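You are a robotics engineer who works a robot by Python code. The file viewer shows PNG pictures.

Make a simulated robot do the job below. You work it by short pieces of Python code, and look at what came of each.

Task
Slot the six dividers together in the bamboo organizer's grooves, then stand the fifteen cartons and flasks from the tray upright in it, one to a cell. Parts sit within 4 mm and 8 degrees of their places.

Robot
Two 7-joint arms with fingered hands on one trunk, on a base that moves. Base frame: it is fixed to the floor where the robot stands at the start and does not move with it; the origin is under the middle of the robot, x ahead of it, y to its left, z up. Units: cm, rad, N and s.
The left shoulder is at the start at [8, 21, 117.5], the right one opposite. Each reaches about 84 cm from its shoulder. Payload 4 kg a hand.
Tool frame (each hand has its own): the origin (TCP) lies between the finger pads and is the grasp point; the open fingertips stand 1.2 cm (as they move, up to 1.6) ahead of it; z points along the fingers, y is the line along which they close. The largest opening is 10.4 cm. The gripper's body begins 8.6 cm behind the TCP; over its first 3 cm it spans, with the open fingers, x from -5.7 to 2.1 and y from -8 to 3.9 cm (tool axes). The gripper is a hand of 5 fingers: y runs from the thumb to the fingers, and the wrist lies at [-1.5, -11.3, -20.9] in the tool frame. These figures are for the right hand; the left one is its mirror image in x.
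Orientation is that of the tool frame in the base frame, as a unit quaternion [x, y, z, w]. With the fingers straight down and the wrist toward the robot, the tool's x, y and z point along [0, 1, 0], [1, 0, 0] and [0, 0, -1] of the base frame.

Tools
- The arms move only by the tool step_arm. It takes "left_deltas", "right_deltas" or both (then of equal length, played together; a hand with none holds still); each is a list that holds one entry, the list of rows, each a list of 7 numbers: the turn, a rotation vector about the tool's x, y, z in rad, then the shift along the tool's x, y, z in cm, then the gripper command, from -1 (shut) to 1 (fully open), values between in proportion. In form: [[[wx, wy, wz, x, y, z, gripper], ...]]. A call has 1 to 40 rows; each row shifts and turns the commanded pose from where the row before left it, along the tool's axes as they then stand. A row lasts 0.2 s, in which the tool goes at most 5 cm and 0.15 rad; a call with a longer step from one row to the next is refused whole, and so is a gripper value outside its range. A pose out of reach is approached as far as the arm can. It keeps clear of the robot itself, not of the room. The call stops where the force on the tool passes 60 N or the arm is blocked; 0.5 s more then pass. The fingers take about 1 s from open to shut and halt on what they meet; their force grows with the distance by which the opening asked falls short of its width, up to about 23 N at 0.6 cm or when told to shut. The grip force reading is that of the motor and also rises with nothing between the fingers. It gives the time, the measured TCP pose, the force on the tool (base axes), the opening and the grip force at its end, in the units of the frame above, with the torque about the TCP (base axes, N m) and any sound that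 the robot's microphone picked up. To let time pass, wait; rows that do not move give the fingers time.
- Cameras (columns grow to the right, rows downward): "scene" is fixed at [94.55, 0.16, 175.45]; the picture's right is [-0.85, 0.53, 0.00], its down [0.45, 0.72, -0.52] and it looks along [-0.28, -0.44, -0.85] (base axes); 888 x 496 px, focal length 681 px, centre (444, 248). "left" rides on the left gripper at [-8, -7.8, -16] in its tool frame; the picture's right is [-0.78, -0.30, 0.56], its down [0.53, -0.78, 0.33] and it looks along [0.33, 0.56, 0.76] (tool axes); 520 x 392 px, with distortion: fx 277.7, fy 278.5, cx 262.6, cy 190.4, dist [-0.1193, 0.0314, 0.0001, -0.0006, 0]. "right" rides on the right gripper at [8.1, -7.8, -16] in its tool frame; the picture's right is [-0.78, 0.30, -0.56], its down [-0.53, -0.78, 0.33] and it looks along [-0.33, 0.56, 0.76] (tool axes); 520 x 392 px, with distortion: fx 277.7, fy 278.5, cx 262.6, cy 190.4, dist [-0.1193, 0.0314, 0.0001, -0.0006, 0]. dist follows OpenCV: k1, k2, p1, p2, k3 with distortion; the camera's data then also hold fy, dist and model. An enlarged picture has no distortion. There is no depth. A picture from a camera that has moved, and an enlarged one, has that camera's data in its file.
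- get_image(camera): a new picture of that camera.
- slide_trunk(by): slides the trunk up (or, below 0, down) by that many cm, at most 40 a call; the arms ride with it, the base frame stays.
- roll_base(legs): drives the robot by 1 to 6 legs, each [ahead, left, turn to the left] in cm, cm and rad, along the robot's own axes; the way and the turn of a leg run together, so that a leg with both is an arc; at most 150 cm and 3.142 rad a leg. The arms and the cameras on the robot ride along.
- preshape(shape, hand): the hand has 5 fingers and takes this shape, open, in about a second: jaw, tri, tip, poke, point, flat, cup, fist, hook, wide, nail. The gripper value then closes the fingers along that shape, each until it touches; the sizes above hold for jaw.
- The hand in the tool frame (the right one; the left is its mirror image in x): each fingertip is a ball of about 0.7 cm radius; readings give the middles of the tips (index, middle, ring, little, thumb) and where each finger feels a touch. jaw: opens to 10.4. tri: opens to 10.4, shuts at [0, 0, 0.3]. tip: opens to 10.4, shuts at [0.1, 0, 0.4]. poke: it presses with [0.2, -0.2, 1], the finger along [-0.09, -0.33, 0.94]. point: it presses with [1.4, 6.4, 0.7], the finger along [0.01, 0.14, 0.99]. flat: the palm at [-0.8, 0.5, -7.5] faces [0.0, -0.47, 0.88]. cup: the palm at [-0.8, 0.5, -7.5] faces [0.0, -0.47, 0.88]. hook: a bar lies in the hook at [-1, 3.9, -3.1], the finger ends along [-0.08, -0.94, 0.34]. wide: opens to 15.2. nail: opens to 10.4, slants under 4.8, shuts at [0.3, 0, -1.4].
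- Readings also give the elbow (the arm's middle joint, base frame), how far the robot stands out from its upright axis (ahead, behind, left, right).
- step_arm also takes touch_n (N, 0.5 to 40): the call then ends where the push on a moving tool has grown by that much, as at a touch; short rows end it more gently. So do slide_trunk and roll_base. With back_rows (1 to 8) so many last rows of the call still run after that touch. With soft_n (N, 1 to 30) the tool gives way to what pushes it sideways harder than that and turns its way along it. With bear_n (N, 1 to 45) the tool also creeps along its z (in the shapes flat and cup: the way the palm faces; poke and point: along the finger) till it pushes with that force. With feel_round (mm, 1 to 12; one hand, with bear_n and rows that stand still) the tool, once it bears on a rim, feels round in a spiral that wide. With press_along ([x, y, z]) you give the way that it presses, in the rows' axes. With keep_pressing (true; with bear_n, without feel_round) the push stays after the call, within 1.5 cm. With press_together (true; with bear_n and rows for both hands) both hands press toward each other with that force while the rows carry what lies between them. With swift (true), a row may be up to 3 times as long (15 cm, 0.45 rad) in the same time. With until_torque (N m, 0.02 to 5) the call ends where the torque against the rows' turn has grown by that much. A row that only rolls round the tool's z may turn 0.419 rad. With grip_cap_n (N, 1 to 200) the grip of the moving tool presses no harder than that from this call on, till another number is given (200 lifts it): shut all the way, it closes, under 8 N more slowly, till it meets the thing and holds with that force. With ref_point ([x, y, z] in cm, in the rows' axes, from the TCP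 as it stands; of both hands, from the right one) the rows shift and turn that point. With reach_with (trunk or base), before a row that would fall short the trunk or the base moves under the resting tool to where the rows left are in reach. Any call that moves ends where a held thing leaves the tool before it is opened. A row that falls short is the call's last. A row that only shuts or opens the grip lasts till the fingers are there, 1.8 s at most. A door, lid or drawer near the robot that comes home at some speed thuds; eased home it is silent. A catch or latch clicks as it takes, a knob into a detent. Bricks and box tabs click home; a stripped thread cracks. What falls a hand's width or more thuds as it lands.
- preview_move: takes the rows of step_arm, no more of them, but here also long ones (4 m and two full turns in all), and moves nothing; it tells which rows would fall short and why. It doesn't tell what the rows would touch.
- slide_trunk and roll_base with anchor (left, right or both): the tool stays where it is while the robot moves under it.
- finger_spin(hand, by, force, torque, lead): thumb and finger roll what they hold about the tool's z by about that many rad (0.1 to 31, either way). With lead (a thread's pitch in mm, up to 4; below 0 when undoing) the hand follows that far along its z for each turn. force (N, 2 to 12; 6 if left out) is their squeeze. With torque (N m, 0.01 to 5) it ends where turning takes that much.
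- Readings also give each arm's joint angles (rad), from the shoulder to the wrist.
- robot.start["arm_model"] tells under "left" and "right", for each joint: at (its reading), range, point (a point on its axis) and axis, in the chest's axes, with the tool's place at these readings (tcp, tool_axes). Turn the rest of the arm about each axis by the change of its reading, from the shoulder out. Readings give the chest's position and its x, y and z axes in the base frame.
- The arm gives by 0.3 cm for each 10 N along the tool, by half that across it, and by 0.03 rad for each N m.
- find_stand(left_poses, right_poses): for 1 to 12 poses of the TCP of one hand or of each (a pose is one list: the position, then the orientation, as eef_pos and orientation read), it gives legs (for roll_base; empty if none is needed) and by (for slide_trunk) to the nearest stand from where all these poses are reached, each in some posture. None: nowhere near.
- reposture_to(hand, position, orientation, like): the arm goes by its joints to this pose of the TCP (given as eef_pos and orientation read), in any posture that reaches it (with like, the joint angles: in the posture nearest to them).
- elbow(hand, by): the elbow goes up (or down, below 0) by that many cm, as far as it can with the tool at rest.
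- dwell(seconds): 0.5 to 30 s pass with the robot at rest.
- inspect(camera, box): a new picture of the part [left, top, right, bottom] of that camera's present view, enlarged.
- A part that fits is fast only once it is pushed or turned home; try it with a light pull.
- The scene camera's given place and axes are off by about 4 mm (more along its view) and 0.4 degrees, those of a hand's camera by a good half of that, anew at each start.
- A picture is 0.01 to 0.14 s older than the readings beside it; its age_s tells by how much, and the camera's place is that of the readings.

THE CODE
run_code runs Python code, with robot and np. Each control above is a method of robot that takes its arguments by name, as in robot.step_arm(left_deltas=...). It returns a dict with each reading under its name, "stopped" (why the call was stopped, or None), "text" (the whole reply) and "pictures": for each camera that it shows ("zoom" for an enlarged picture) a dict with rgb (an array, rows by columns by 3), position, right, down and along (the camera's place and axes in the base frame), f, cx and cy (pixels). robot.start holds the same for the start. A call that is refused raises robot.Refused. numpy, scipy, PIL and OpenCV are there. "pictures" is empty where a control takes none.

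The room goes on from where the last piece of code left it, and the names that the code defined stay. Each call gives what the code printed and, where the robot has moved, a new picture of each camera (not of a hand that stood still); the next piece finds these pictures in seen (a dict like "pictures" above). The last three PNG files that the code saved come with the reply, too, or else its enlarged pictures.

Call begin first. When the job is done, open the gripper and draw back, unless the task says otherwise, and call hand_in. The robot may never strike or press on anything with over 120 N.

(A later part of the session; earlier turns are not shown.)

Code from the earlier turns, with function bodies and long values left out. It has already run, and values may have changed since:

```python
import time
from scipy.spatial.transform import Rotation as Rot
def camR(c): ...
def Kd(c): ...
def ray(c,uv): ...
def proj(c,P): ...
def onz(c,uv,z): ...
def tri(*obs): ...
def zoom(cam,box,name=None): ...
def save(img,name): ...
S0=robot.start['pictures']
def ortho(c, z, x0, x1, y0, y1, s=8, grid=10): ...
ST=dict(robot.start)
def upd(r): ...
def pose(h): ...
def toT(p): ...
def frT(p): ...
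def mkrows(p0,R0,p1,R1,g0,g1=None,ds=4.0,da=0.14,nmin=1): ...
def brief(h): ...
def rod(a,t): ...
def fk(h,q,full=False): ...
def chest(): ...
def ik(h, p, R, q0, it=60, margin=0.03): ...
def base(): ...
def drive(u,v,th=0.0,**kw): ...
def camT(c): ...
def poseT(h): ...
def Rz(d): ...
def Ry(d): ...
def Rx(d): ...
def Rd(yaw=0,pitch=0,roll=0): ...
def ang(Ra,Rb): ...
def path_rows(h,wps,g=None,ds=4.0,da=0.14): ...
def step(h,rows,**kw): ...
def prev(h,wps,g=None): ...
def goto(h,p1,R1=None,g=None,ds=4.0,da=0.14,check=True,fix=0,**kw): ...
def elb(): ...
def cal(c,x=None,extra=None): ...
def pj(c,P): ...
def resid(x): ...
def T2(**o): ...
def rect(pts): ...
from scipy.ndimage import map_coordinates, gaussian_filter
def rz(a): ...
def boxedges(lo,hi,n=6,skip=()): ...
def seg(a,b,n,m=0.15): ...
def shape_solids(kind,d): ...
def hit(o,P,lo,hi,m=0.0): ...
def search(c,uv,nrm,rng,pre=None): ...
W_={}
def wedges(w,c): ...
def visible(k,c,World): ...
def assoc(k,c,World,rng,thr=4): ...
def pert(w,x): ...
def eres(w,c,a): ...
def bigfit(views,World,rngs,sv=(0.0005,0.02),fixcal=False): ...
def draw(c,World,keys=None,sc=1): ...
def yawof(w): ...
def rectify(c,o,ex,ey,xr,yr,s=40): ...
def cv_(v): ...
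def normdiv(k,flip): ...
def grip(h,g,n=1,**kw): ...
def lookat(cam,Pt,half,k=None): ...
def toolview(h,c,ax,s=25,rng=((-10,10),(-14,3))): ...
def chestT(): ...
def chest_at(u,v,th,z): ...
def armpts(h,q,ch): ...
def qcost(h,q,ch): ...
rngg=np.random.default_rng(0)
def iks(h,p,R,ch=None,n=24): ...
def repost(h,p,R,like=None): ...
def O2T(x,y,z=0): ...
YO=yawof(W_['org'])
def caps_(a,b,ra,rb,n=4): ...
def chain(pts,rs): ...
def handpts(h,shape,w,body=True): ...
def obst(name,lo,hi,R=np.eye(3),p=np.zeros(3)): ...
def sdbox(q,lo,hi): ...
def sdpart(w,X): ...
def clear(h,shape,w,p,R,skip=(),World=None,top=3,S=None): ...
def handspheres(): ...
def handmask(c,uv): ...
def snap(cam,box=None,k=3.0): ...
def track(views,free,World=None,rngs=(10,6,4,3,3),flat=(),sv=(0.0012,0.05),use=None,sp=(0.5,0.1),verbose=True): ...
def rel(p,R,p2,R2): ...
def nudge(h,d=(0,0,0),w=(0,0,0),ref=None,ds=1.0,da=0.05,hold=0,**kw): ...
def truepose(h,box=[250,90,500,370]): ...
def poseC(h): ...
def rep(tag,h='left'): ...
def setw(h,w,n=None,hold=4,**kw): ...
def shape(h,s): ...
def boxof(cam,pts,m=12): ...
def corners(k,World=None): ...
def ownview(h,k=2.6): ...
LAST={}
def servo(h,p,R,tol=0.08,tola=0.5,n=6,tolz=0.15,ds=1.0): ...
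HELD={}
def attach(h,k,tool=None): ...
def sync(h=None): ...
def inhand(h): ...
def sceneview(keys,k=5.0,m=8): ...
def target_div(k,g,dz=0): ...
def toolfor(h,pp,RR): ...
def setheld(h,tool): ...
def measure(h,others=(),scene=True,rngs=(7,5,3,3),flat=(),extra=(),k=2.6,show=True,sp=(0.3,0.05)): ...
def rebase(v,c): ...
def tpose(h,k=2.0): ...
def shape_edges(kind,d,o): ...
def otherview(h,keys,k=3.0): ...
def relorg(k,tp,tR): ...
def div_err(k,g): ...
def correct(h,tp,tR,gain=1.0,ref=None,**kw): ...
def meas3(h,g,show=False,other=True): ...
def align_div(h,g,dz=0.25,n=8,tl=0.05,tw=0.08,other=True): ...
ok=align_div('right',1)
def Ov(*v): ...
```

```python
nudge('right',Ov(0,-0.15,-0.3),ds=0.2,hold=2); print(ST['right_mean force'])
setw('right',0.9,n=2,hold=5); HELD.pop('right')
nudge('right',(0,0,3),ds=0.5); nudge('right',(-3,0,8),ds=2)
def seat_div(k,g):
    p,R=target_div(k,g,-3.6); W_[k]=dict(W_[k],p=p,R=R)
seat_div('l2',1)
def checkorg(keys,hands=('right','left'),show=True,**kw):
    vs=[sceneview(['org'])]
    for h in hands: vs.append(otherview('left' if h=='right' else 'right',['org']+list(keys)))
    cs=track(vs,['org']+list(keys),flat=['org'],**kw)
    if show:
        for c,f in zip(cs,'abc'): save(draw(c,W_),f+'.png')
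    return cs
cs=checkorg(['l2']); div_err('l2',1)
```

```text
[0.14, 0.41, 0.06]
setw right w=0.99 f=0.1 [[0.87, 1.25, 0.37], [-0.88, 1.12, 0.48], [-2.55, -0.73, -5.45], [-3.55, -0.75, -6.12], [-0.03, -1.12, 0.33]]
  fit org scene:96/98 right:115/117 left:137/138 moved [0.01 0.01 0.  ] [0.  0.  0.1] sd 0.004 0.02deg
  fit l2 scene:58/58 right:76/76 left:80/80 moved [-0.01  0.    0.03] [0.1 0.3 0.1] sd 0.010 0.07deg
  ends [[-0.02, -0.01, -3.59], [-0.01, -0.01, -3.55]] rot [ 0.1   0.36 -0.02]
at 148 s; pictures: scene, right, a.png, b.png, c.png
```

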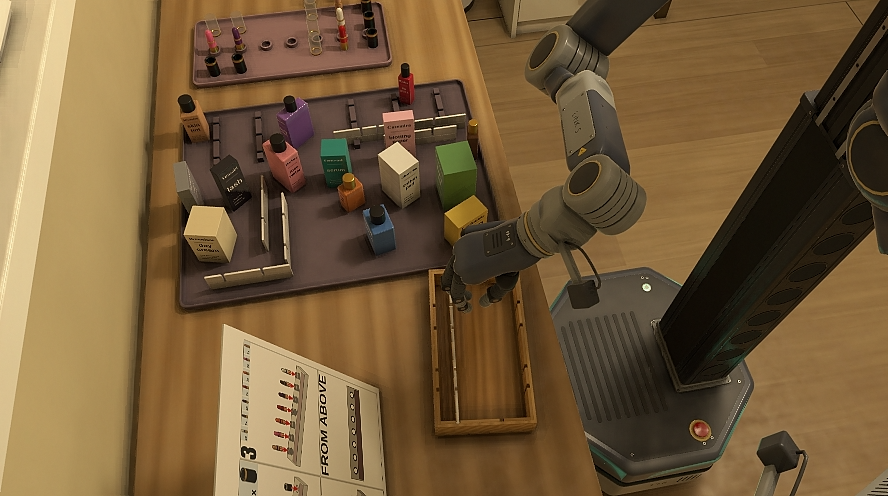

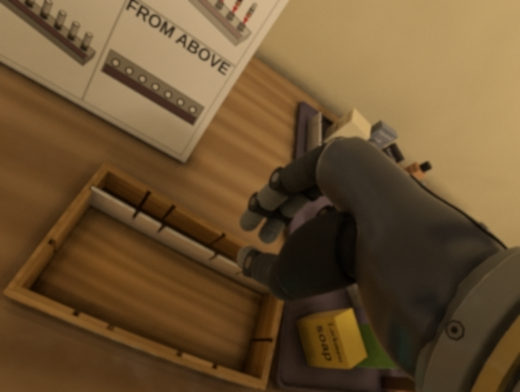

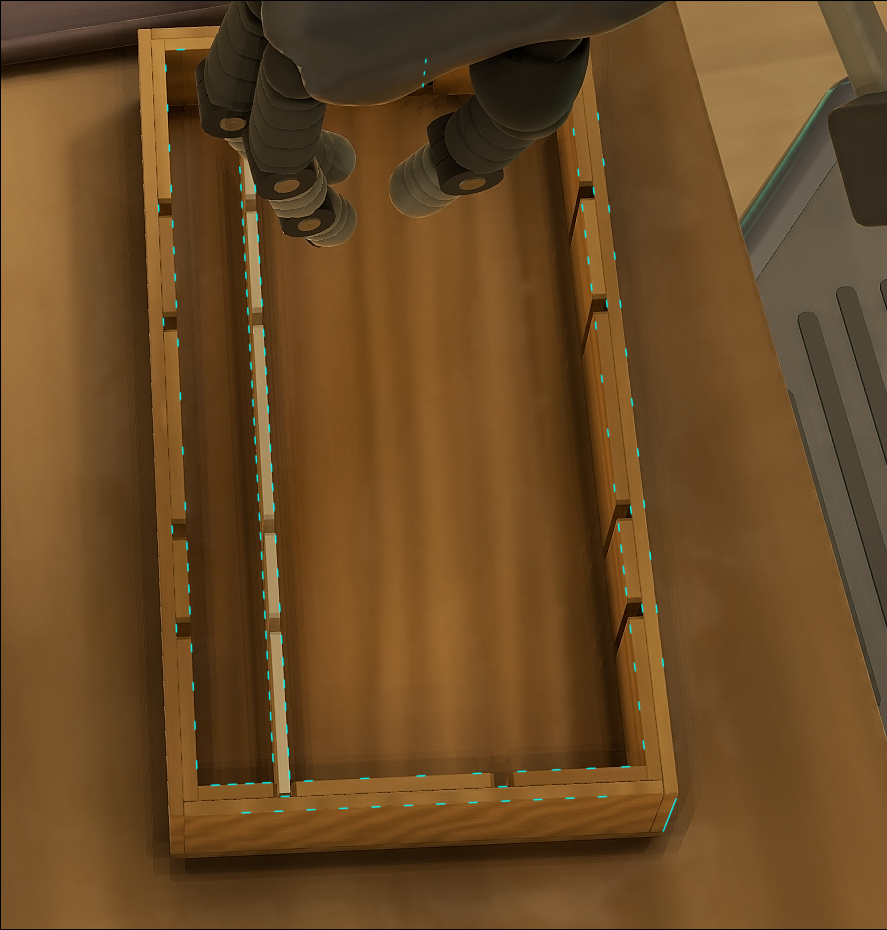

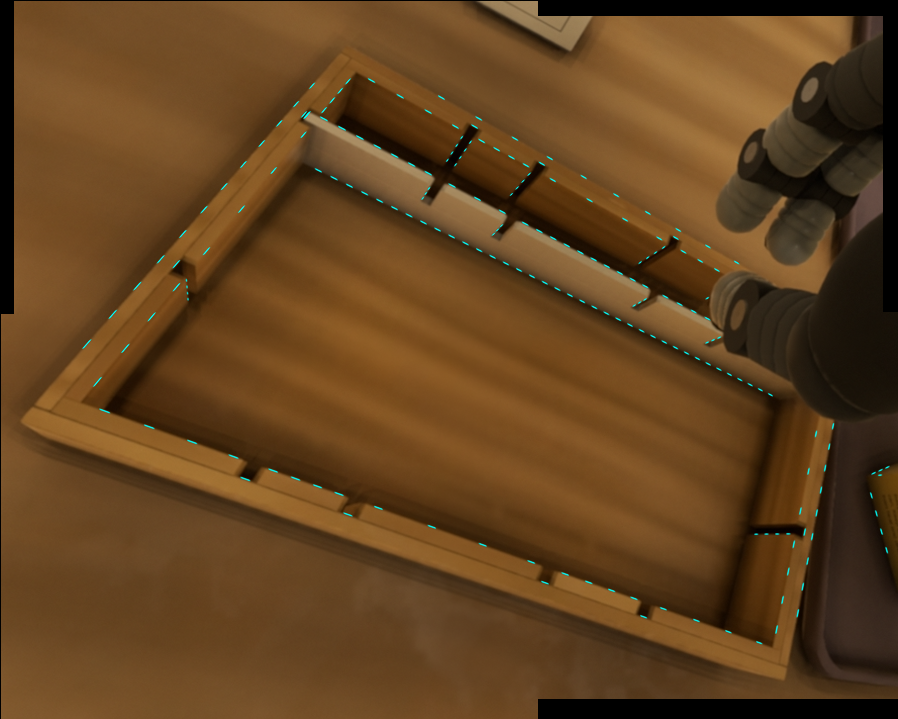

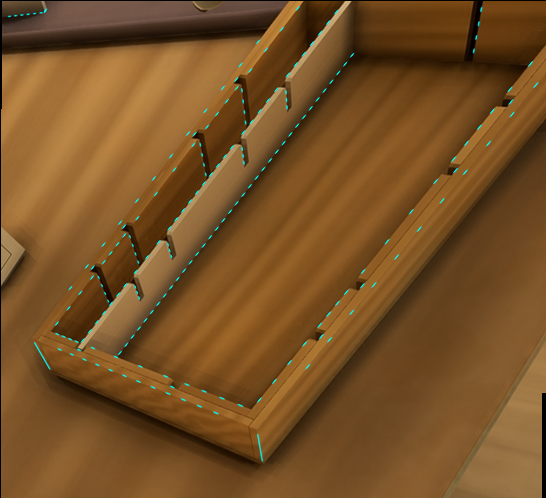

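```python
print('cabinet',onz(cal(camT(dict(S0['scene'],cam='scene'))),[(515,37),(665,18),(470,20)],0))
def bestq(h,p,R,ch,n=10):
    o=[t for t in iks(h,p,R,ch,n) if t[2][2]>96]
    return o[0] if o else (-1,None,np.zeros(3))
w=W_['l1']; pg=w['p']+w['R']@[5.5,0,3.59-0.3]; Rg=Rd(yawof(w)-90)
pi_=target_div('l1',0)[0]+Ov(0,5.5,0); Ri=Rd(YO)
for u,v,th in [(30,-15,0),(33,-30,0),(33,-40,0),(33,-30,-20),(33,-25,-35),(33,-20,-20)]:
    ch=chest_at(u,v,th,129.5); a=bestq('left',pg,Rg,ch); b=bestq('left',pi_,Ri,ch)
    print(u,v,th,round(a[0],2),a[1],np.round(a[2]),round(b[0],2),b[1],np.round(b[2]))
```

```text
cabinet [[  25.344 -153.779    0.   ]
 [ -33.075 -154.019    0.   ]
 [  39.952 -165.745    0.   ]]
30 -15 0 -1 None [0. 0. 0.] 0.78 [-1.02  -0.191  0.916  1.789  0.157 -1.027 -0.011] [ 33.  11. 100.]
33 -30 0 0.39 [-0.606  0.939  0.519  0.425  0.232 -1.135 -1.405] [ 59. -23. 110.] 0.78 [-0.173 -0.04   0.788  1.723  0.476 -1.225 -0.8  ] [ 38. -10. 100.]
33 -40 0 0.72 [ 0.119  1.075 -1.614  0.753  1.897 -0.849 -1.216] [ 67. -14. 115.] 0.69 [ 1.175  0.214 -0.355  1.487  0.604 -1.317 -0.994] [ 42. -14. 100.]
33 -30 -20 0.96 [ 0.372  0.758 -1.094  0.995  1.168 -0.997 -0.923] [ 68. -11. 107.] 0.78 [-0.16  -0.347  1.146  1.783  0.766 -1.16  -0.812] [ 37.  -9. 102.]
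33 -25 -35 1.05 [ 0.717  0.723 -1.251  1.154  1.121 -0.955 -0.776] [ 71.  -8. 107.] 0.66 [ 0.274 -0.491  0.977  1.858  0.861 -1.097 -0.833] [ 37.  -9. 104.]
33 -20 -20 0.61 [-0.594  0.888  0.9    0.644 -0.03  -1.135 -1.341] [ 60. -22. 110.] 0.6 [ 0.302 -0.407  0.439  1.965  0.504 -1.033 -0.583] [ 34.  -3. 103.]
at 148 s; pictures: none, as the robot has not moved
```

```python
def B2T(a,l,z):
    b,t=base(); return np.array([b[0]+a*np.cos(t)-l*np.sin(t),b[1]+a*np.sin(t)+l*np.cos(t),z])
def home(h,a=40,l=24,z=106,yaw=25):
    s=1 if h=='left' else -1; return goto(h,B2T(a,s*l,z),Rd(np.degrees(base()[1])-s*yaw))
def drive(u,v,th=0.0,**kw):
    th=np.radians(th); b,t=base(); legs=[]
    d=np.array([u,v])-b
    if np.linalg.norm(d)>0.3:
        c,s=np.cos(t),np.sin(t); legs.append([float(c*d[0]+s*d[1]),float(-s*d[0]+c*d[1]),0])
    if abs(t-th)>0.01: legs.append([0,0,float(th-t)])
    r=upd(robot.roll_base(legs=legs,**kw)); b,t=base(); print('drive',r['stopped'],np.round(b,1),round(np.degrees(t),1)); return r
nudge('right',(0,0,8),ds=3); home('right'); home('left'); print(elb())
drive(32.5,-30,-20); print(elb(),ST['left_joint angles'],ST['right_joint angles'])
setw('left',1.2)
print(prev('left',[(pg+[0,0,16],Rg),(pg,Rg)]))
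print(clear('left','tri',1.2,pg,Rg,skip=['l1']))
```

```text
right at [ 70.07 -40.1  105.93] err [-0.16 -0.41 -0.07] 0.16deg F=[ 0.1 -0.6 -0.5] w=0.99
left at [ 70.27   8.2  105.83] err [ 0.01 -0.12 -0.17] 0.37deg F=[-0.2 -0.3 -0.1] w=1.03
{'left': array([ 40.,  28., 109.]), 'right': array([ 43., -48., 102.])}
drive None [ 32.6 -29.8] -20.4
{'left': array([ 57.,   8., 109.]), 'right': array([ 33., -64., 102.])} [1.396, 0.859, -1.286, 2.192, 1.002, -1.517, 0.079] [1.094, 0.482, -0.754, 2.176, 0.785, -1.852, -0.253]
setw left w=1.03 f=0.1 [[-0.92, 1.29, 0.4], [0.88, 1.31, 0.4], [2.55, -0.73, -5.58], [3.6, -0.78, -6.17], [-0.04, -1.32, 0.33]]
every row is in reach
[(0.82, 'pink'), (1.41, 'comb88'), (1.51, 's4')]
at 157 s; pictures: scene, right, left
```

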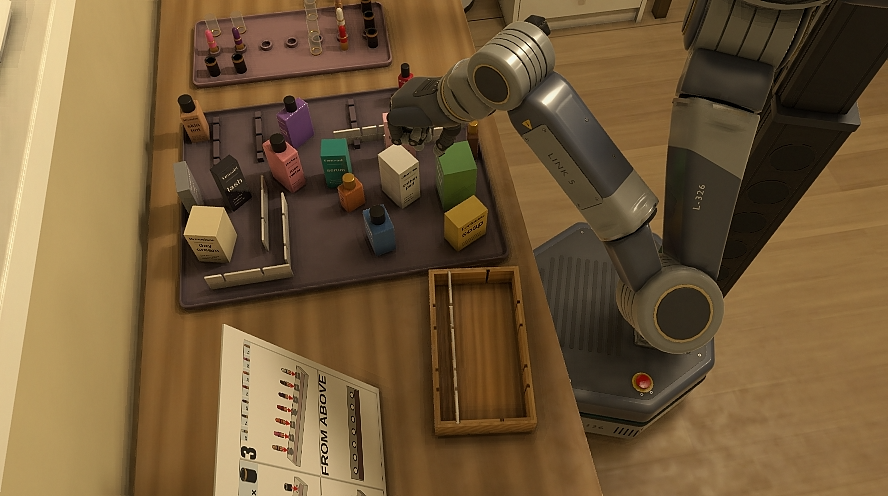

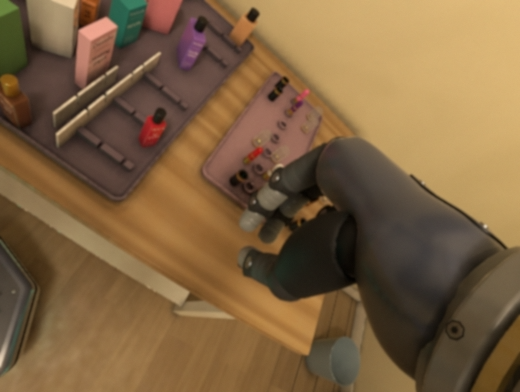

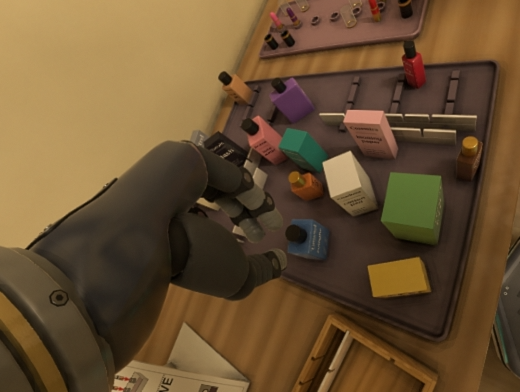

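```python
def approach(h,pg,Rg,hov=1.7,top=14,tol=0.1,mid=5):
    if top: goto(h,pg+[0,0,top],Rg,ds=3,da=0.1)
    pt,Rt=tpose(h); nudge(h,pg+[0,0,mid]-pt,Rot.from_matrix(Rg@Rt.T).as_rotvec(),ds=1.5)
    ok=servo(h,pg+[0,0,hov],Rg,tol=tol,tola=0.7,ds=0.7)
    pt,Rt=LAST[h]['tool']; r=nudge(h,(0,0,pg[2]-pt[2]),ds=0.35,hold=2,touch_n=2.5)
    print('at grasp',*rel(pg,Rg,*tpose(h)),ST.get(h+'_mean force'),ST[h+'_fingertips'],elb())
approach('left',pg,Rg)
save(draw(LAST['left'],W_),'a.png')
```

```text
left at [ 85.56 -44.92  97.94] err [ 0.14 -0.16  0.07] 0.19deg F=[-0.2  0.1  0.3] w=1.03
servo left 1 err [-0.07 -0.02  0.01] [ 0.14  0.24 -0.23]
at grasp [-0.235  0.015  0.112] [ 0.09  0.1  -0.35] [-0.29, -0.09, 0.07] [[-0.92, 1.29, 0.4], [0.88, 1.31, 0.4], [2.55, -0.73, -5.58], [3.6, -0.78, -6.17], [-0.04, -1.32, 0.33]] {'left': array([ 69.,  -9., 109.]), 'right': array([ 33., -65., 102.])}
at 166 s; pictures: scene, left, a.png
```

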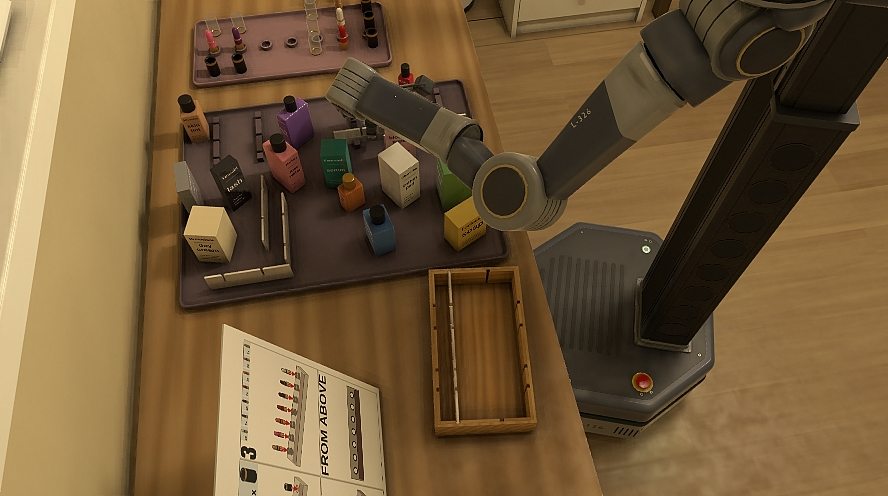

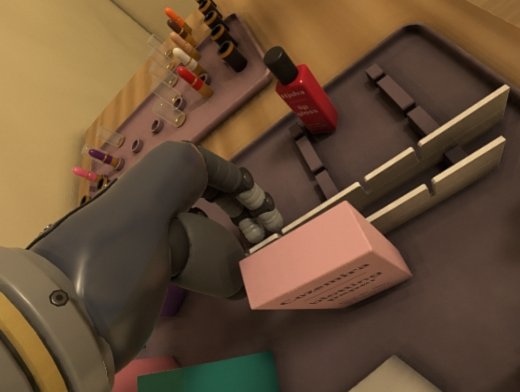

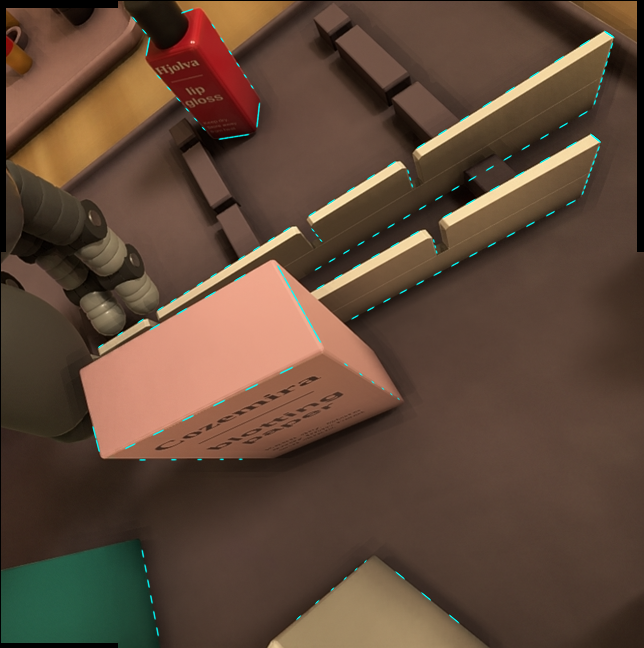

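```python
nudge('left',(0.25,0,-0.1),ds=0.15)
def close(h,cap=7,cap2=None,n=5):
    r=step(h,[[0,0,0,0,0,0,-1.0]]*n,grip_cap_n=cap)
    if cap2: r=step(h,[[0,0,0,0,0,0,-1.0]]*4,grip_cap_n=cap2)
    print('closed',h,'w=%.2f f=%.1f'%(ST[h+'_gripper_width'],ST[h+'_grip_force']),'touch',r.get(h+'_touch'),'F',ST.get(h+'_mean force')); return r
close('left',7,14)
attach('left','l1',tpose('left')); inhand('left')
cs=measure('left',extra=[otherview('left',['l1'])],show=False)
nudge('left',(0,0,0.8),ds=0.2,hold=5)
cs=measure('left',extra=[otherview('left',['l1'])],show=False,rngs=(12,8,5,3,3))
upd(robot.dwell(seconds=3))
cs=measure('left',extra=[otherview('left',['l1'])],rngs=(12,8,5,3,3))
```

```text
closed left w=0.03 f=13.9 touch [[-0.92, 0.22, 0.37], [0.91, 0.2, 0.42], None, None, [0.0, -0.12, 0.38]] F [-0.28, -0.09, 0.12]
  in hand l1 [-5.74  0.02  3.3 ] off-axis deg [-0.1  0.1 -0.2]
  fit l1 left:37/54 scene:15/15 right:68/69 moved [0.04 0.04 0.05] [ 3.3 -0.1  0. ] sd 0.007 0.10deg
  in hand l1 [-5.7  -0.03  3.25] off-axis deg [ 3.2  0.2 -0.3]
  fit l1 left:54/54 scene:17/17 right:72/74 moved [ 0.25 -0.05  0.02] [-1.  -0.9  0.1] sd 0.007 0.08deg
  in hand l1 [-5.45  0.02  3.23] off-axis deg [ 2.2  1.1 -0.4]
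  fit l1 left:54/54 scene:17/17 right:72/74 moved [-0.01 -0.   -0.  ] [-0.2  0.1 -0. ] sd 0.007 0.08deg
  in hand l1 [-5.45  0.02  3.23] off-axis deg [ 2.1  1.  -0.4]
at 174 s; pictures: scene, left, a.png, b.png, c.png
```

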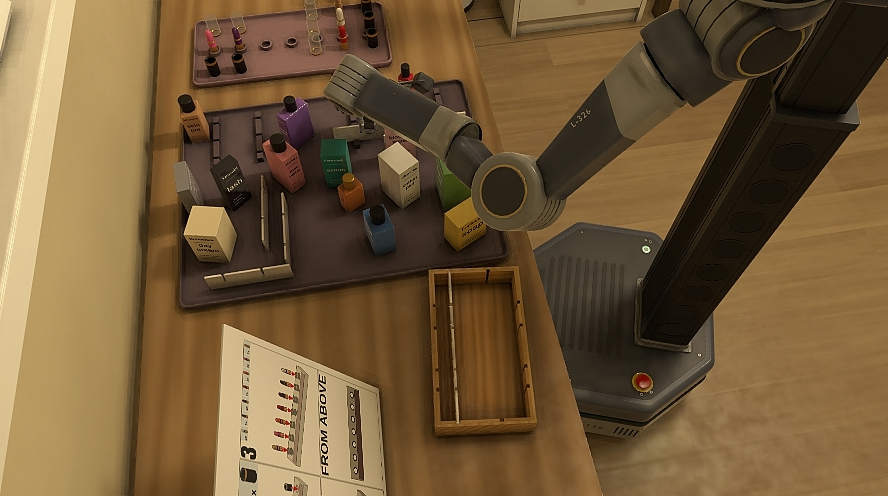

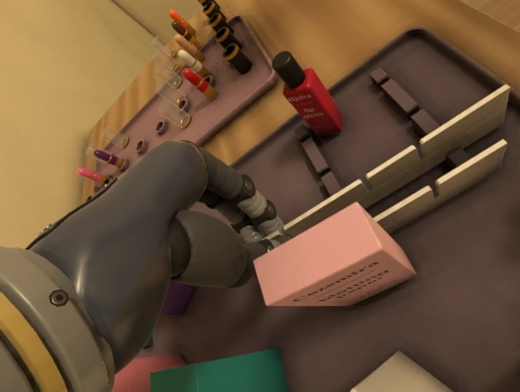

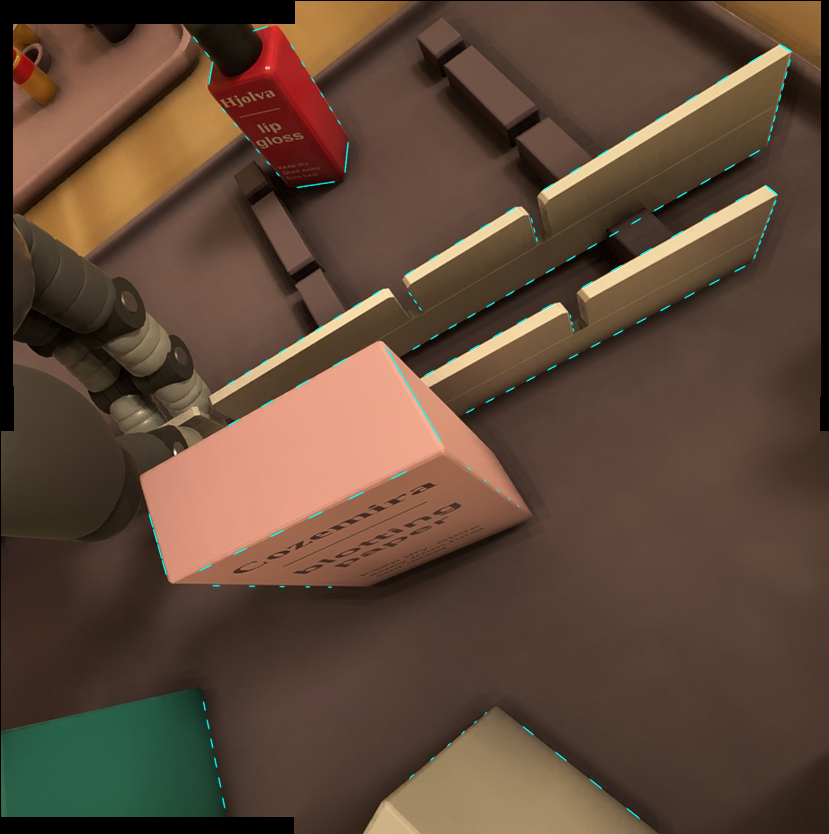

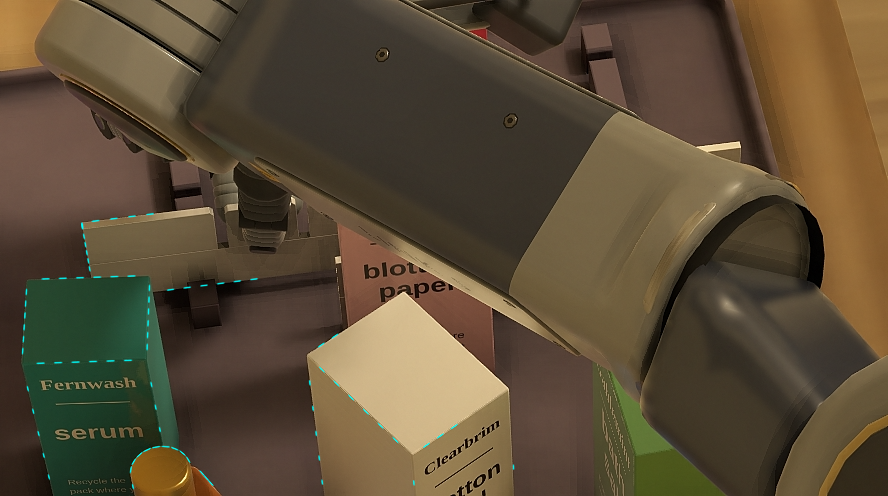

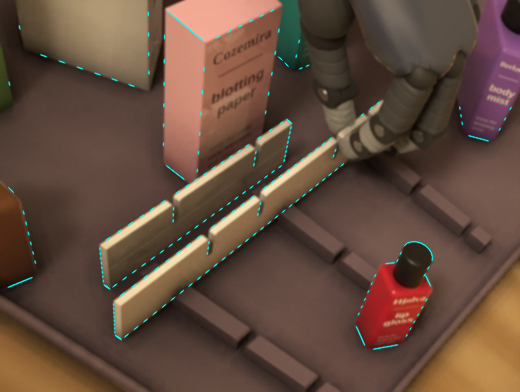

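```python
nudge('left',(0,0,3),ds=0.5); nudge('left',(0,0,13),ds=1.5); sync()
pt,Rt=toolfor('left',*target_div('l1',0,0)); print(pt)
print(prev('left',[(pt+[0,0,13],Rt),(pt+[0,0,-3.6],Rt)]))
goto('left',pt+[0,0,13],Rt,ds=2,da=0.07); print(elb(),ST['left_joint angles'])
goto('right',[68,-31,103],Rd(45)); print(elb(),ST['right_joint angles'])
tpose('left'); correct('left',*target_div('l1',0,2.0),ds=1.5)
meas3('left',0,show=True)
```

```text
[73.166  4.149 87.475]
every row is in reach
left at [ 73.37   4.23 100.3 ] err [ 0.21  0.08 -0.18] 0.55deg F=[ 0.6 -0.4 -0.9] w=0.03
{'left': array([ 48.,  -8., 100.]), 'right': array([ 33., -65., 102.])} [1.63, 0.194, -0.337, 2.101, 0.696, -1.848, -0.724]
right at [ 68.09 -30.86 103.13] err [0.09 0.14 0.13] 0.40deg F=[-0.2  1.  -0.5] w=0.99
{'left': array([ 48.,  -8., 100.]), 'right': array([ 49., -61., 106.])} [0.051, 0.705, -1.056, 1.927, 0.609, -1.543, 0.188]
  fit l1 left:22/23 scene:29/37 right:3/10 moved [-0.04  0.22 -0.01] [1.4 1.1 0.3] sd 0.013 0.14deg
  fit org left:118/127 scene:99/104 right:130/135 moved [0. 0. 0.] [-0.  0.  0.] sd 0.003 0.02deg
  in hand l1 [-5.25 -0.05  3.23] off-axis deg [ 3.4  2.3 -0.6]
  ends [[0.23, -0.05, 1.82], [-0.01, -0.05, 2.26]] rot [1.07 1.06 0.59]
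at 188 s; pictures: scene, right, left, a.png, b.png, c.png
```

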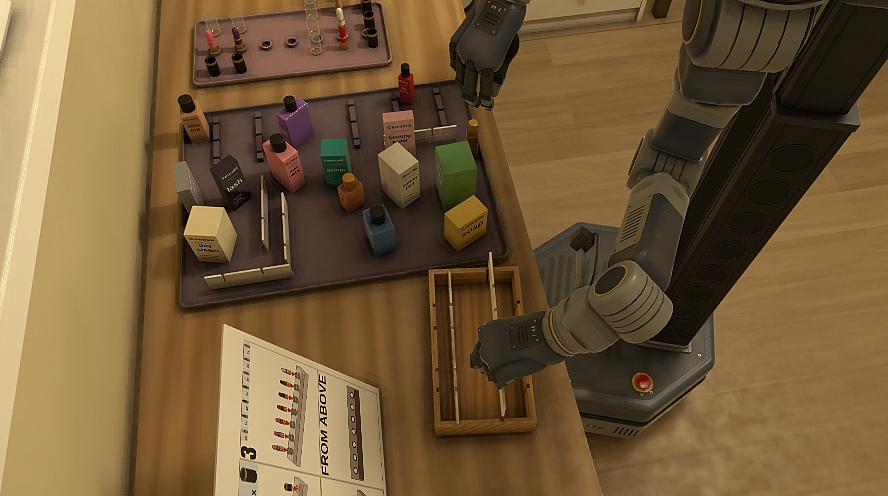

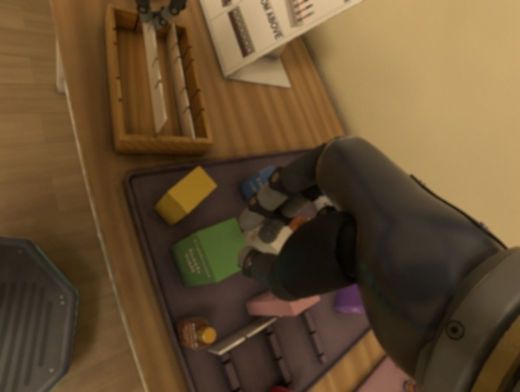

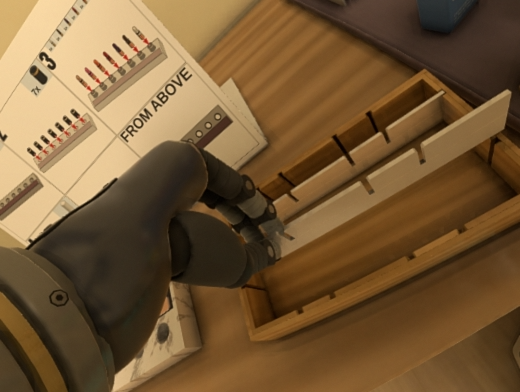

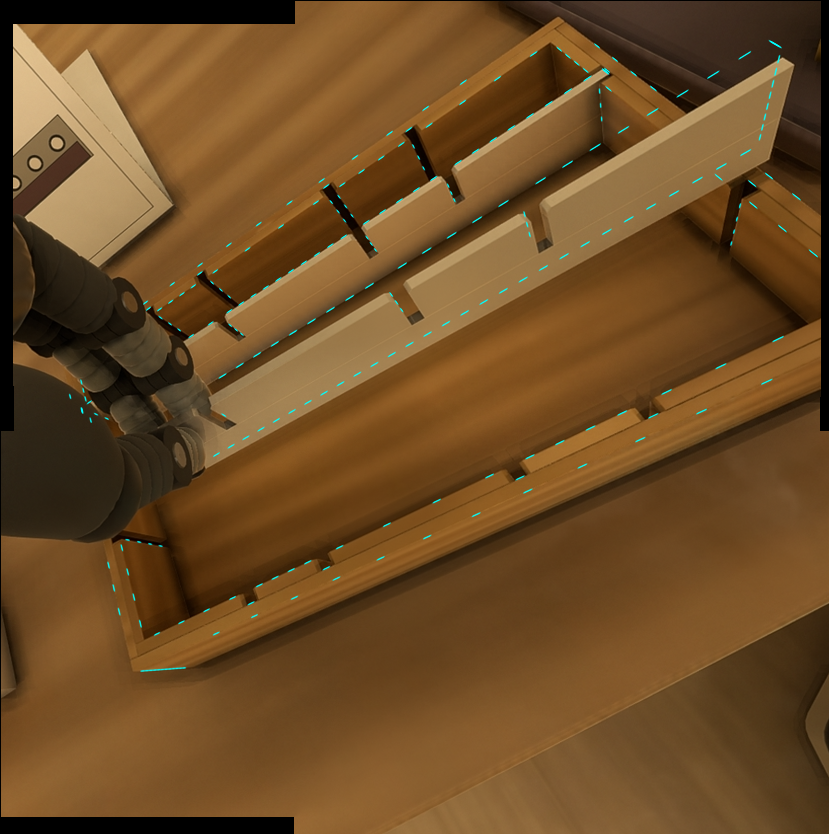

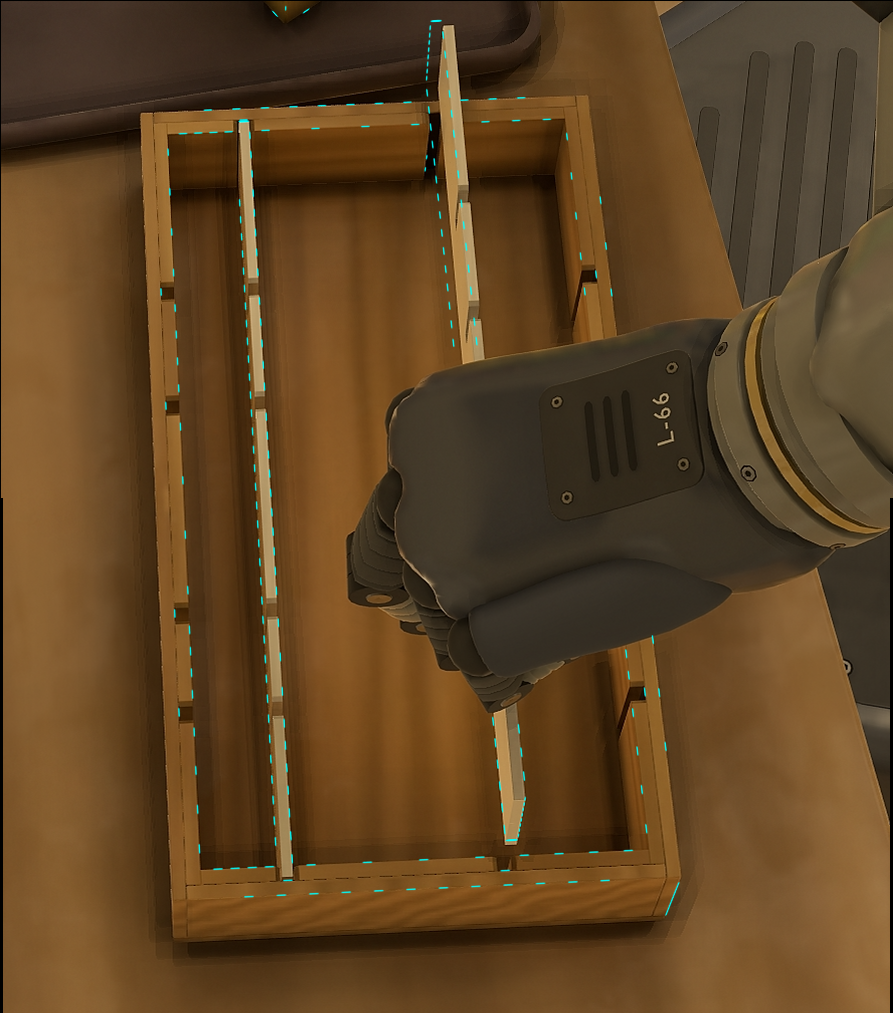

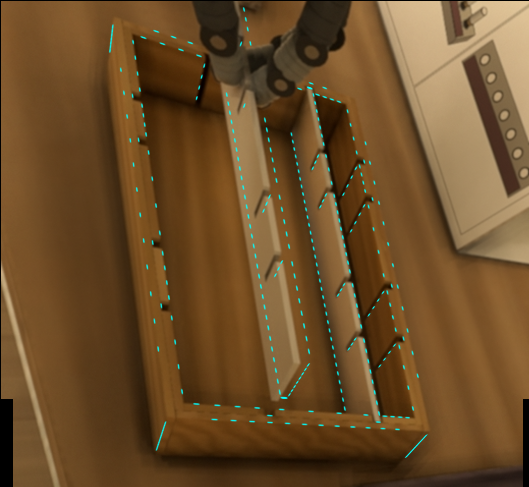

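```python
from scipy.ndimage import gaussian_filter1d, maximum_filter1d
def profiles(c,uv,nrm,rng):
    if 'sm' not in c: c['sm']=gaussian_filter(np.sqrt(c['rgb'].astype(np.float32)*255),(0.7,0.7,0))
    im=c['sm']; s=np.arange(-rng-1,rng+1.01,1.0); tt=np.arange(-3,4,1.5); tg=np.c_[-nrm[:,1],nrm[:,0]]
    X=uv[:,None,None,:]+s[None,:,None,None]*nrm[:,None,None,:]+tt[None,None,:,None]*tg[:,None,None,:]-0.5
    pr=np.stack([map_coordinates(im[...,k],[X[...,1],X[...,0]],order=1,mode='nearest') for k in range(3)],-1).mean(2)
    g=np.linalg.norm(pr[:,2:]-pr[:,:-2],axis=-1)/2
    pk=g*(g>=maximum_filter1d(g,3,axis=1)); return np.clip((pk-2)/8,0,1)
def coarse(k,cs,pivot,sd=(0.15,2.0),World=None,rng=45,N=3000):
    World=World or W_; w=World[k]; Gs=[];Js=[]
    for c in cs:
        Pp,T,ok,uv=visible(k,c,World)
        if ok.sum()==0: continue
        Pp,T,uv=Pp[ok],T[ok],uv[ok]; t=pj(c,Pp+0.1*T)-uv; t/=np.linalg.norm(t,axis=1)[:,None]; n=np.c_[-t[:,1],t[:,0]]
        Gs.append(profiles(c,uv,n,rng))
        Js.append(np.array([((pj(c,Pp+1e-3*(e if i<3 else np.cross(e,Pp-pivot)))-uv)*n).sum(1)/1e-3 for i,e in enumerate(np.r_[np.eye(3),np.eye(3)])]).T)
    if not Gs: return
    G=np.concatenate(Gs); J=np.concatenate(Js); s0=np.r_[np.broadcast_to(sd[0],3),np.radians(np.broadcast_to(sd[1],3))]+1e-9; ii=np.arange(len(G))
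    def blur(sg):
        r=int(3*sg)+1; out=np.zeros_like(G)
        for d in range(-r,r+1): out=np.maximum(out,np.roll(G,d,1)*np.exp(-0.5*(d/sg)**2))
        out[:,[0,-1]]=0; return out
    def score(X,B): return B[ii,np.clip(np.rint(X@J.T+rng).astype(int),0,2*rng)].sum(1)-0.5*((X/s0)**2).sum(1)
    Hh=J.T@J/len(G); X=rngg.normal(size=(N,6))*s0; X[0]=0
    for sg,keep in [(4,200),(3,120),(2,60),(1.4,30),(1.0,10)]:
        B=blur(sg); Lc=np.linalg.cholesky(np.linalg.inv(Hh/(0.5*sg)**2+np.diag(4/s0**2)))
        sc_=score(X,B); o=np.argsort(-sc_)[:keep]; X,sc_=X[o],sc_[o]
        for it in range(6):
            Y=X[:,None,:]+rngg.normal(size=(len(X),12,6))@Lc.T*0.6; sy=score(Y.reshape(-1,6),B).reshape(len(X),12); j=sy.argmax(1); b=sy.max(1)>sc_
            X[b]=Y[np.arange(len(X)),j][b]; sc_[b]=sy.max(1)[b]
    x=X[sc_.argmax()]; dR=Rot.from_rotvec(x[3:]).as_matrix()
    World[k]=dict(w,p=pivot+dR@(w['p']-pivot)+x[:3],R=dR@w['R']); return x,sc_.max()/len(G)
def static(): return [x for x in W_ if x not in [v[0] for v in HELD.values()]]
def measure(h,others=(),scene=True,rngs=(4,3,3),flat=(),extra=(),k=2.6,show=True,sp=(0.3,0.05),sd=(0.15,1.8)):
    sync(); key=HELD[h][0]; ov=ownview(h,k)
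    c=track([ov],[],rngs=(12,8,5,3),use=static(),sv=(0.002,0.15))[0]
    setheld(h,c['tool']); ov=rebase(ov,c)
    vs=[ov]+([sceneview([key]+list(others))] if scene else [])+list(extra)
    cc=[cal(v) for v in vs]; x=coarse(key,cc,c['tool'][0],sd)
    for v,q in zip(vs,cc):
        if 'sm' in q: v['sm']=q['sm']
    if x is not None and (abs(x[0][:3]).max()>0.3 or abs(x[0][3:]).max()>0.04): coarse(key,cc,c['tool'][0],(0.08,0.8))
    cs=track(vs,[key]+list(others),rngs=rngs,flat=flat,sp=sp); attach(h,key,cs[0]['tool']); inhand(h); LAST[h]=cs[0]; LAST['all']=cs
    if show:
        for c,f in zip(cs,'abc'): save(draw(c,W_),f+'.png')
    return cs
t0=time.time(); meas3('left',0,show=True); print(time.time()-t0)
```

```text
fit l1 left:69/71 scene:61/61 right:74/75 moved [-0.   -0.02 -0.05] [ 0. -0.  0.] sd 0.009 0.06deg
  fit org left:122/129 scene:100/105 right:128/135 moved [-0.  0. -0.] [-0.  0. -0.] sd 0.003 0.01deg
  in hand l1 [-5.27 -0.25  3.58] off-axis deg [3.3 1.9 0.2]
  ends [[-0.14, -0.08, 1.54], [-0.02, -0.08, 1.83]] rot [ 0.73  0.95 -0.29]
15.728354692459106
at 188 s; pictures: a.png, b.png, c.png
```

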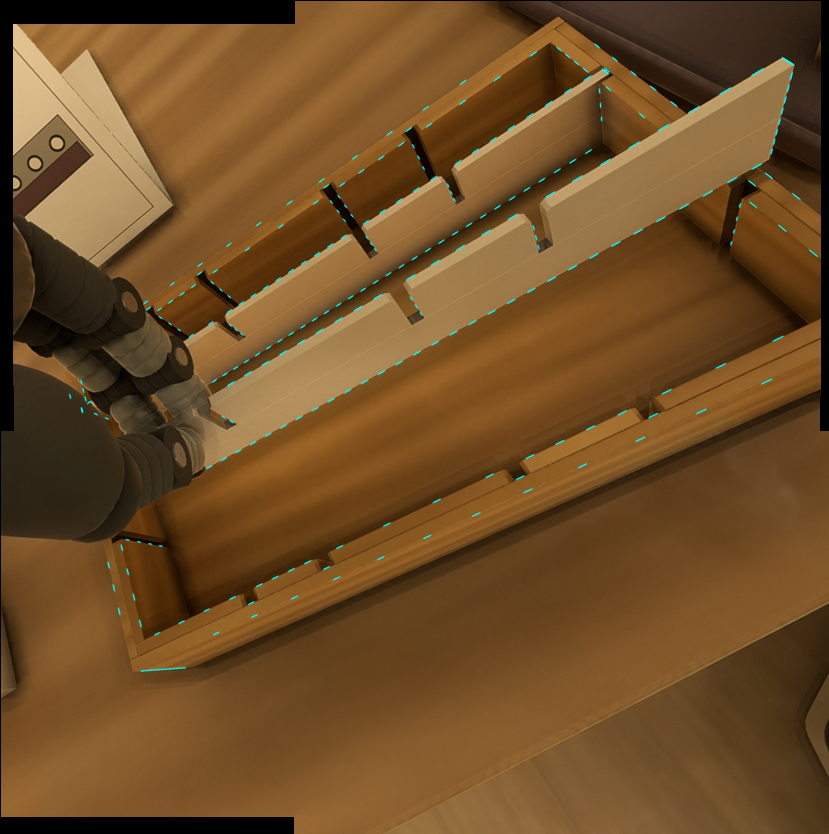

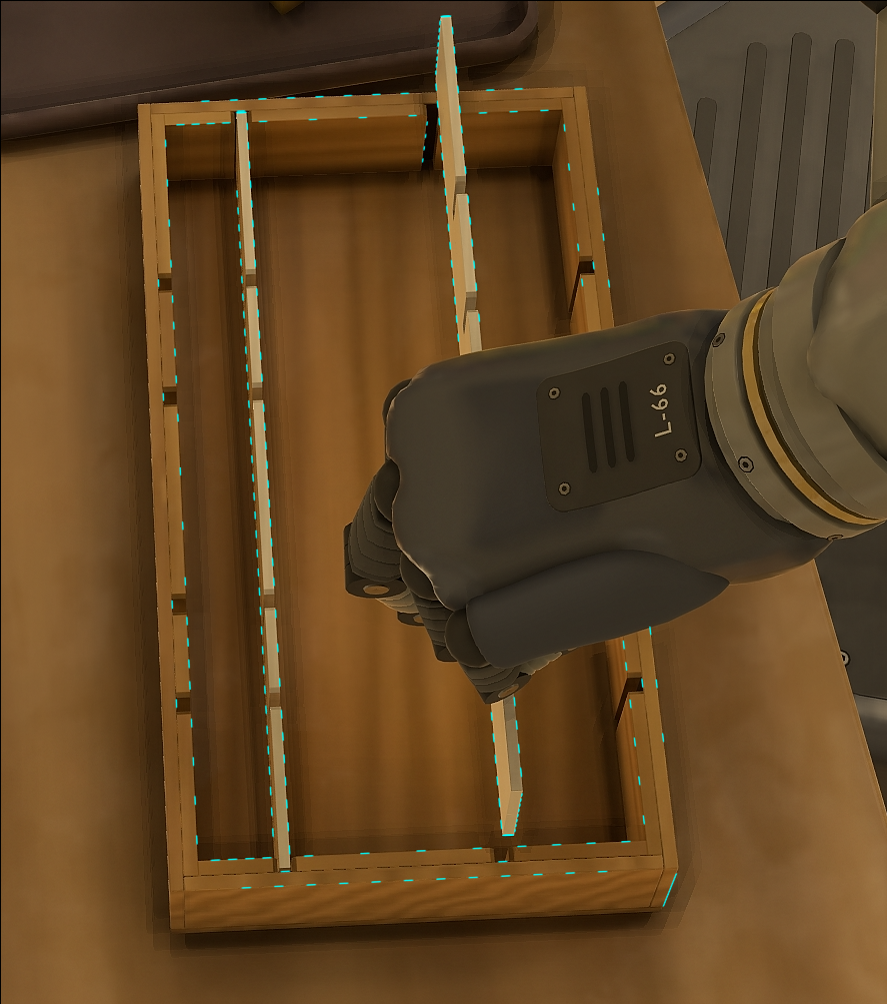

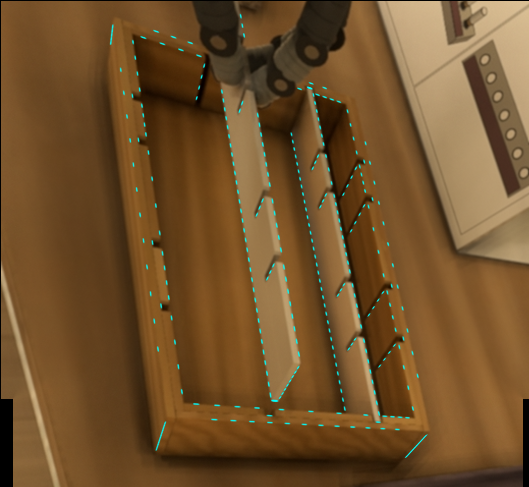

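```python
def align_div(h,g,dz=0.25,n=8,tl=0.06,tw=0.08,other=True,bias=0.0):
    k=HELD[h][0]; ia,il=(0,1) if k[0]=='l' else (1,0); ref=[0,0,0] if k[0]=='l' else [0,0,3.59]
    b=np.array([0,0,dz],float); b[il]=bias
    E,a=div_err(k,g)
    for i in range(n):
        e=E-b
        if abs(e[:,il]).max()<tl and abs(e[:,ia]).max()<tw and abs(e[:,2]).max()<0.2 and abs(a).max()<0.9: return True
        big=np.linalg.norm(e,axis=1).max()>0.4; tp,tR=target_div(k,g,0)
        correct(h,tp+Ov(*b),tR,gain=1.0 if big else 0.65,ref=ref,ds=0.4); E,a=meas3(h,g,other=other)
    e=E-b; return abs(e[:,il]).max()<tl and abs(e[:,ia]).max()<tw
ok=align_div('left',0,bias=-0.08); print(ok)
if ok:
    nudge('left',(0,0,-0.65),ds=0.13,hold=2); print(ST['left_mean force']); meas3('left',0,show=True)
```

```text
ends [[-0.14, -0.08, 1.54], [-0.02, -0.08, 1.83]] rot [ 0.73  0.95 -0.29]
  fit l1 left:67/70 scene:59/59 right:79/79 moved [-0.01 -0.   -0.01] [-0.1  0.1 -0.1] sd 0.008 0.06deg
  fit org left:113/117 scene:101/105 right:123/129 moved [-0. -0. -0.] [-0.  0. -0.] sd 0.003 0.01deg
  in hand l1 [-5.18 -0.23  3.29] off-axis deg [3.2 1.7 0.3]
  ends [[-0.23, -0.2, 0.14], [-0.13, -0.2, 0.21]] rot [ 0.19  0.12 -0.25]
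  fit l1 left:67/70 scene:62/62 right:77/79 moved [-0.   -0.02 -0.02] [-0.1  0.1 -0. ] sd 0.008 0.06deg
  fit org left:110/114 scene:102/106 right:119/126 moved [-0.  0. -0.] [-0.  0.  0.] sd 0.003 0.01deg
  in hand l1 [-5.19  0.02  3.49] off-axis deg [3.4 1.2 0.4]
  ends [[-0.16, -0.24, 0.35], [-0.01, -0.24, 0.18]] rot [-0.4   0.31 -0.36]
  fit l1 left:67/70 scene:62/62 right:79/81 moved [-0.01  0.01  0.02] [-0.1  0.1 -0. ] sd 0.008 0.06deg
  fit org left:106/111 scene:102/106 right:125/131 moved [-0. -0. -0.] [-0.  0.  0.] sd 0.003 0.01deg
  in hand l1 [-5.1  -0.02  3.37] off-axis deg [3.5 1.1 0.4]
  ends [[-0.08, -0.27, 0.3], [0.01, -0.27, 0.12]] rot [-0.45  0.15 -0.21]
  fit l1 left:67/70 scene:59/59 right:78/78 moved [ 0.   -0.01 -0.02] [-0. -0.  0.] sd 0.008 0.06deg
  fit org left:115/120 scene:101/104 right:121/126 moved [ 0.  0. -0.] [-0.  0. -0.] sd 0.003 0.01deg
  in hand l1 [-5.3  -0.13  3.35] off-axis deg [3.4 1.2 0.4]
  ends [[0.05, -0.03, 0.31], [-0.02, -0.03, 0.32]] rot [ 0.02 -0.1   0.17]
True
[-0.39, 0.43, -0.7]
  fit l1 left:67/70 scene:57/57 right:76/76 moved [ 0.01 -0.01  0.02] [ 0.1 -0.2 -0. ] sd 0.008 0.06deg
  fit org left:115/119 scene:102/104 right:128/134 moved [-0. -0. -0.] [-0.  0. -0.] sd 0.003 0.01deg
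  in hand l1 [-5.32 -0.29  3.4 ] off-axis deg [4.2 1.  0.4]
  ends [[0.05, -0.0, -0.31], [0.05, -0.0, -0.33]] rot [-0.05  0.71  0.  ]
at 193 s; pictures: scene, left, a.png, b.png, c.png
```

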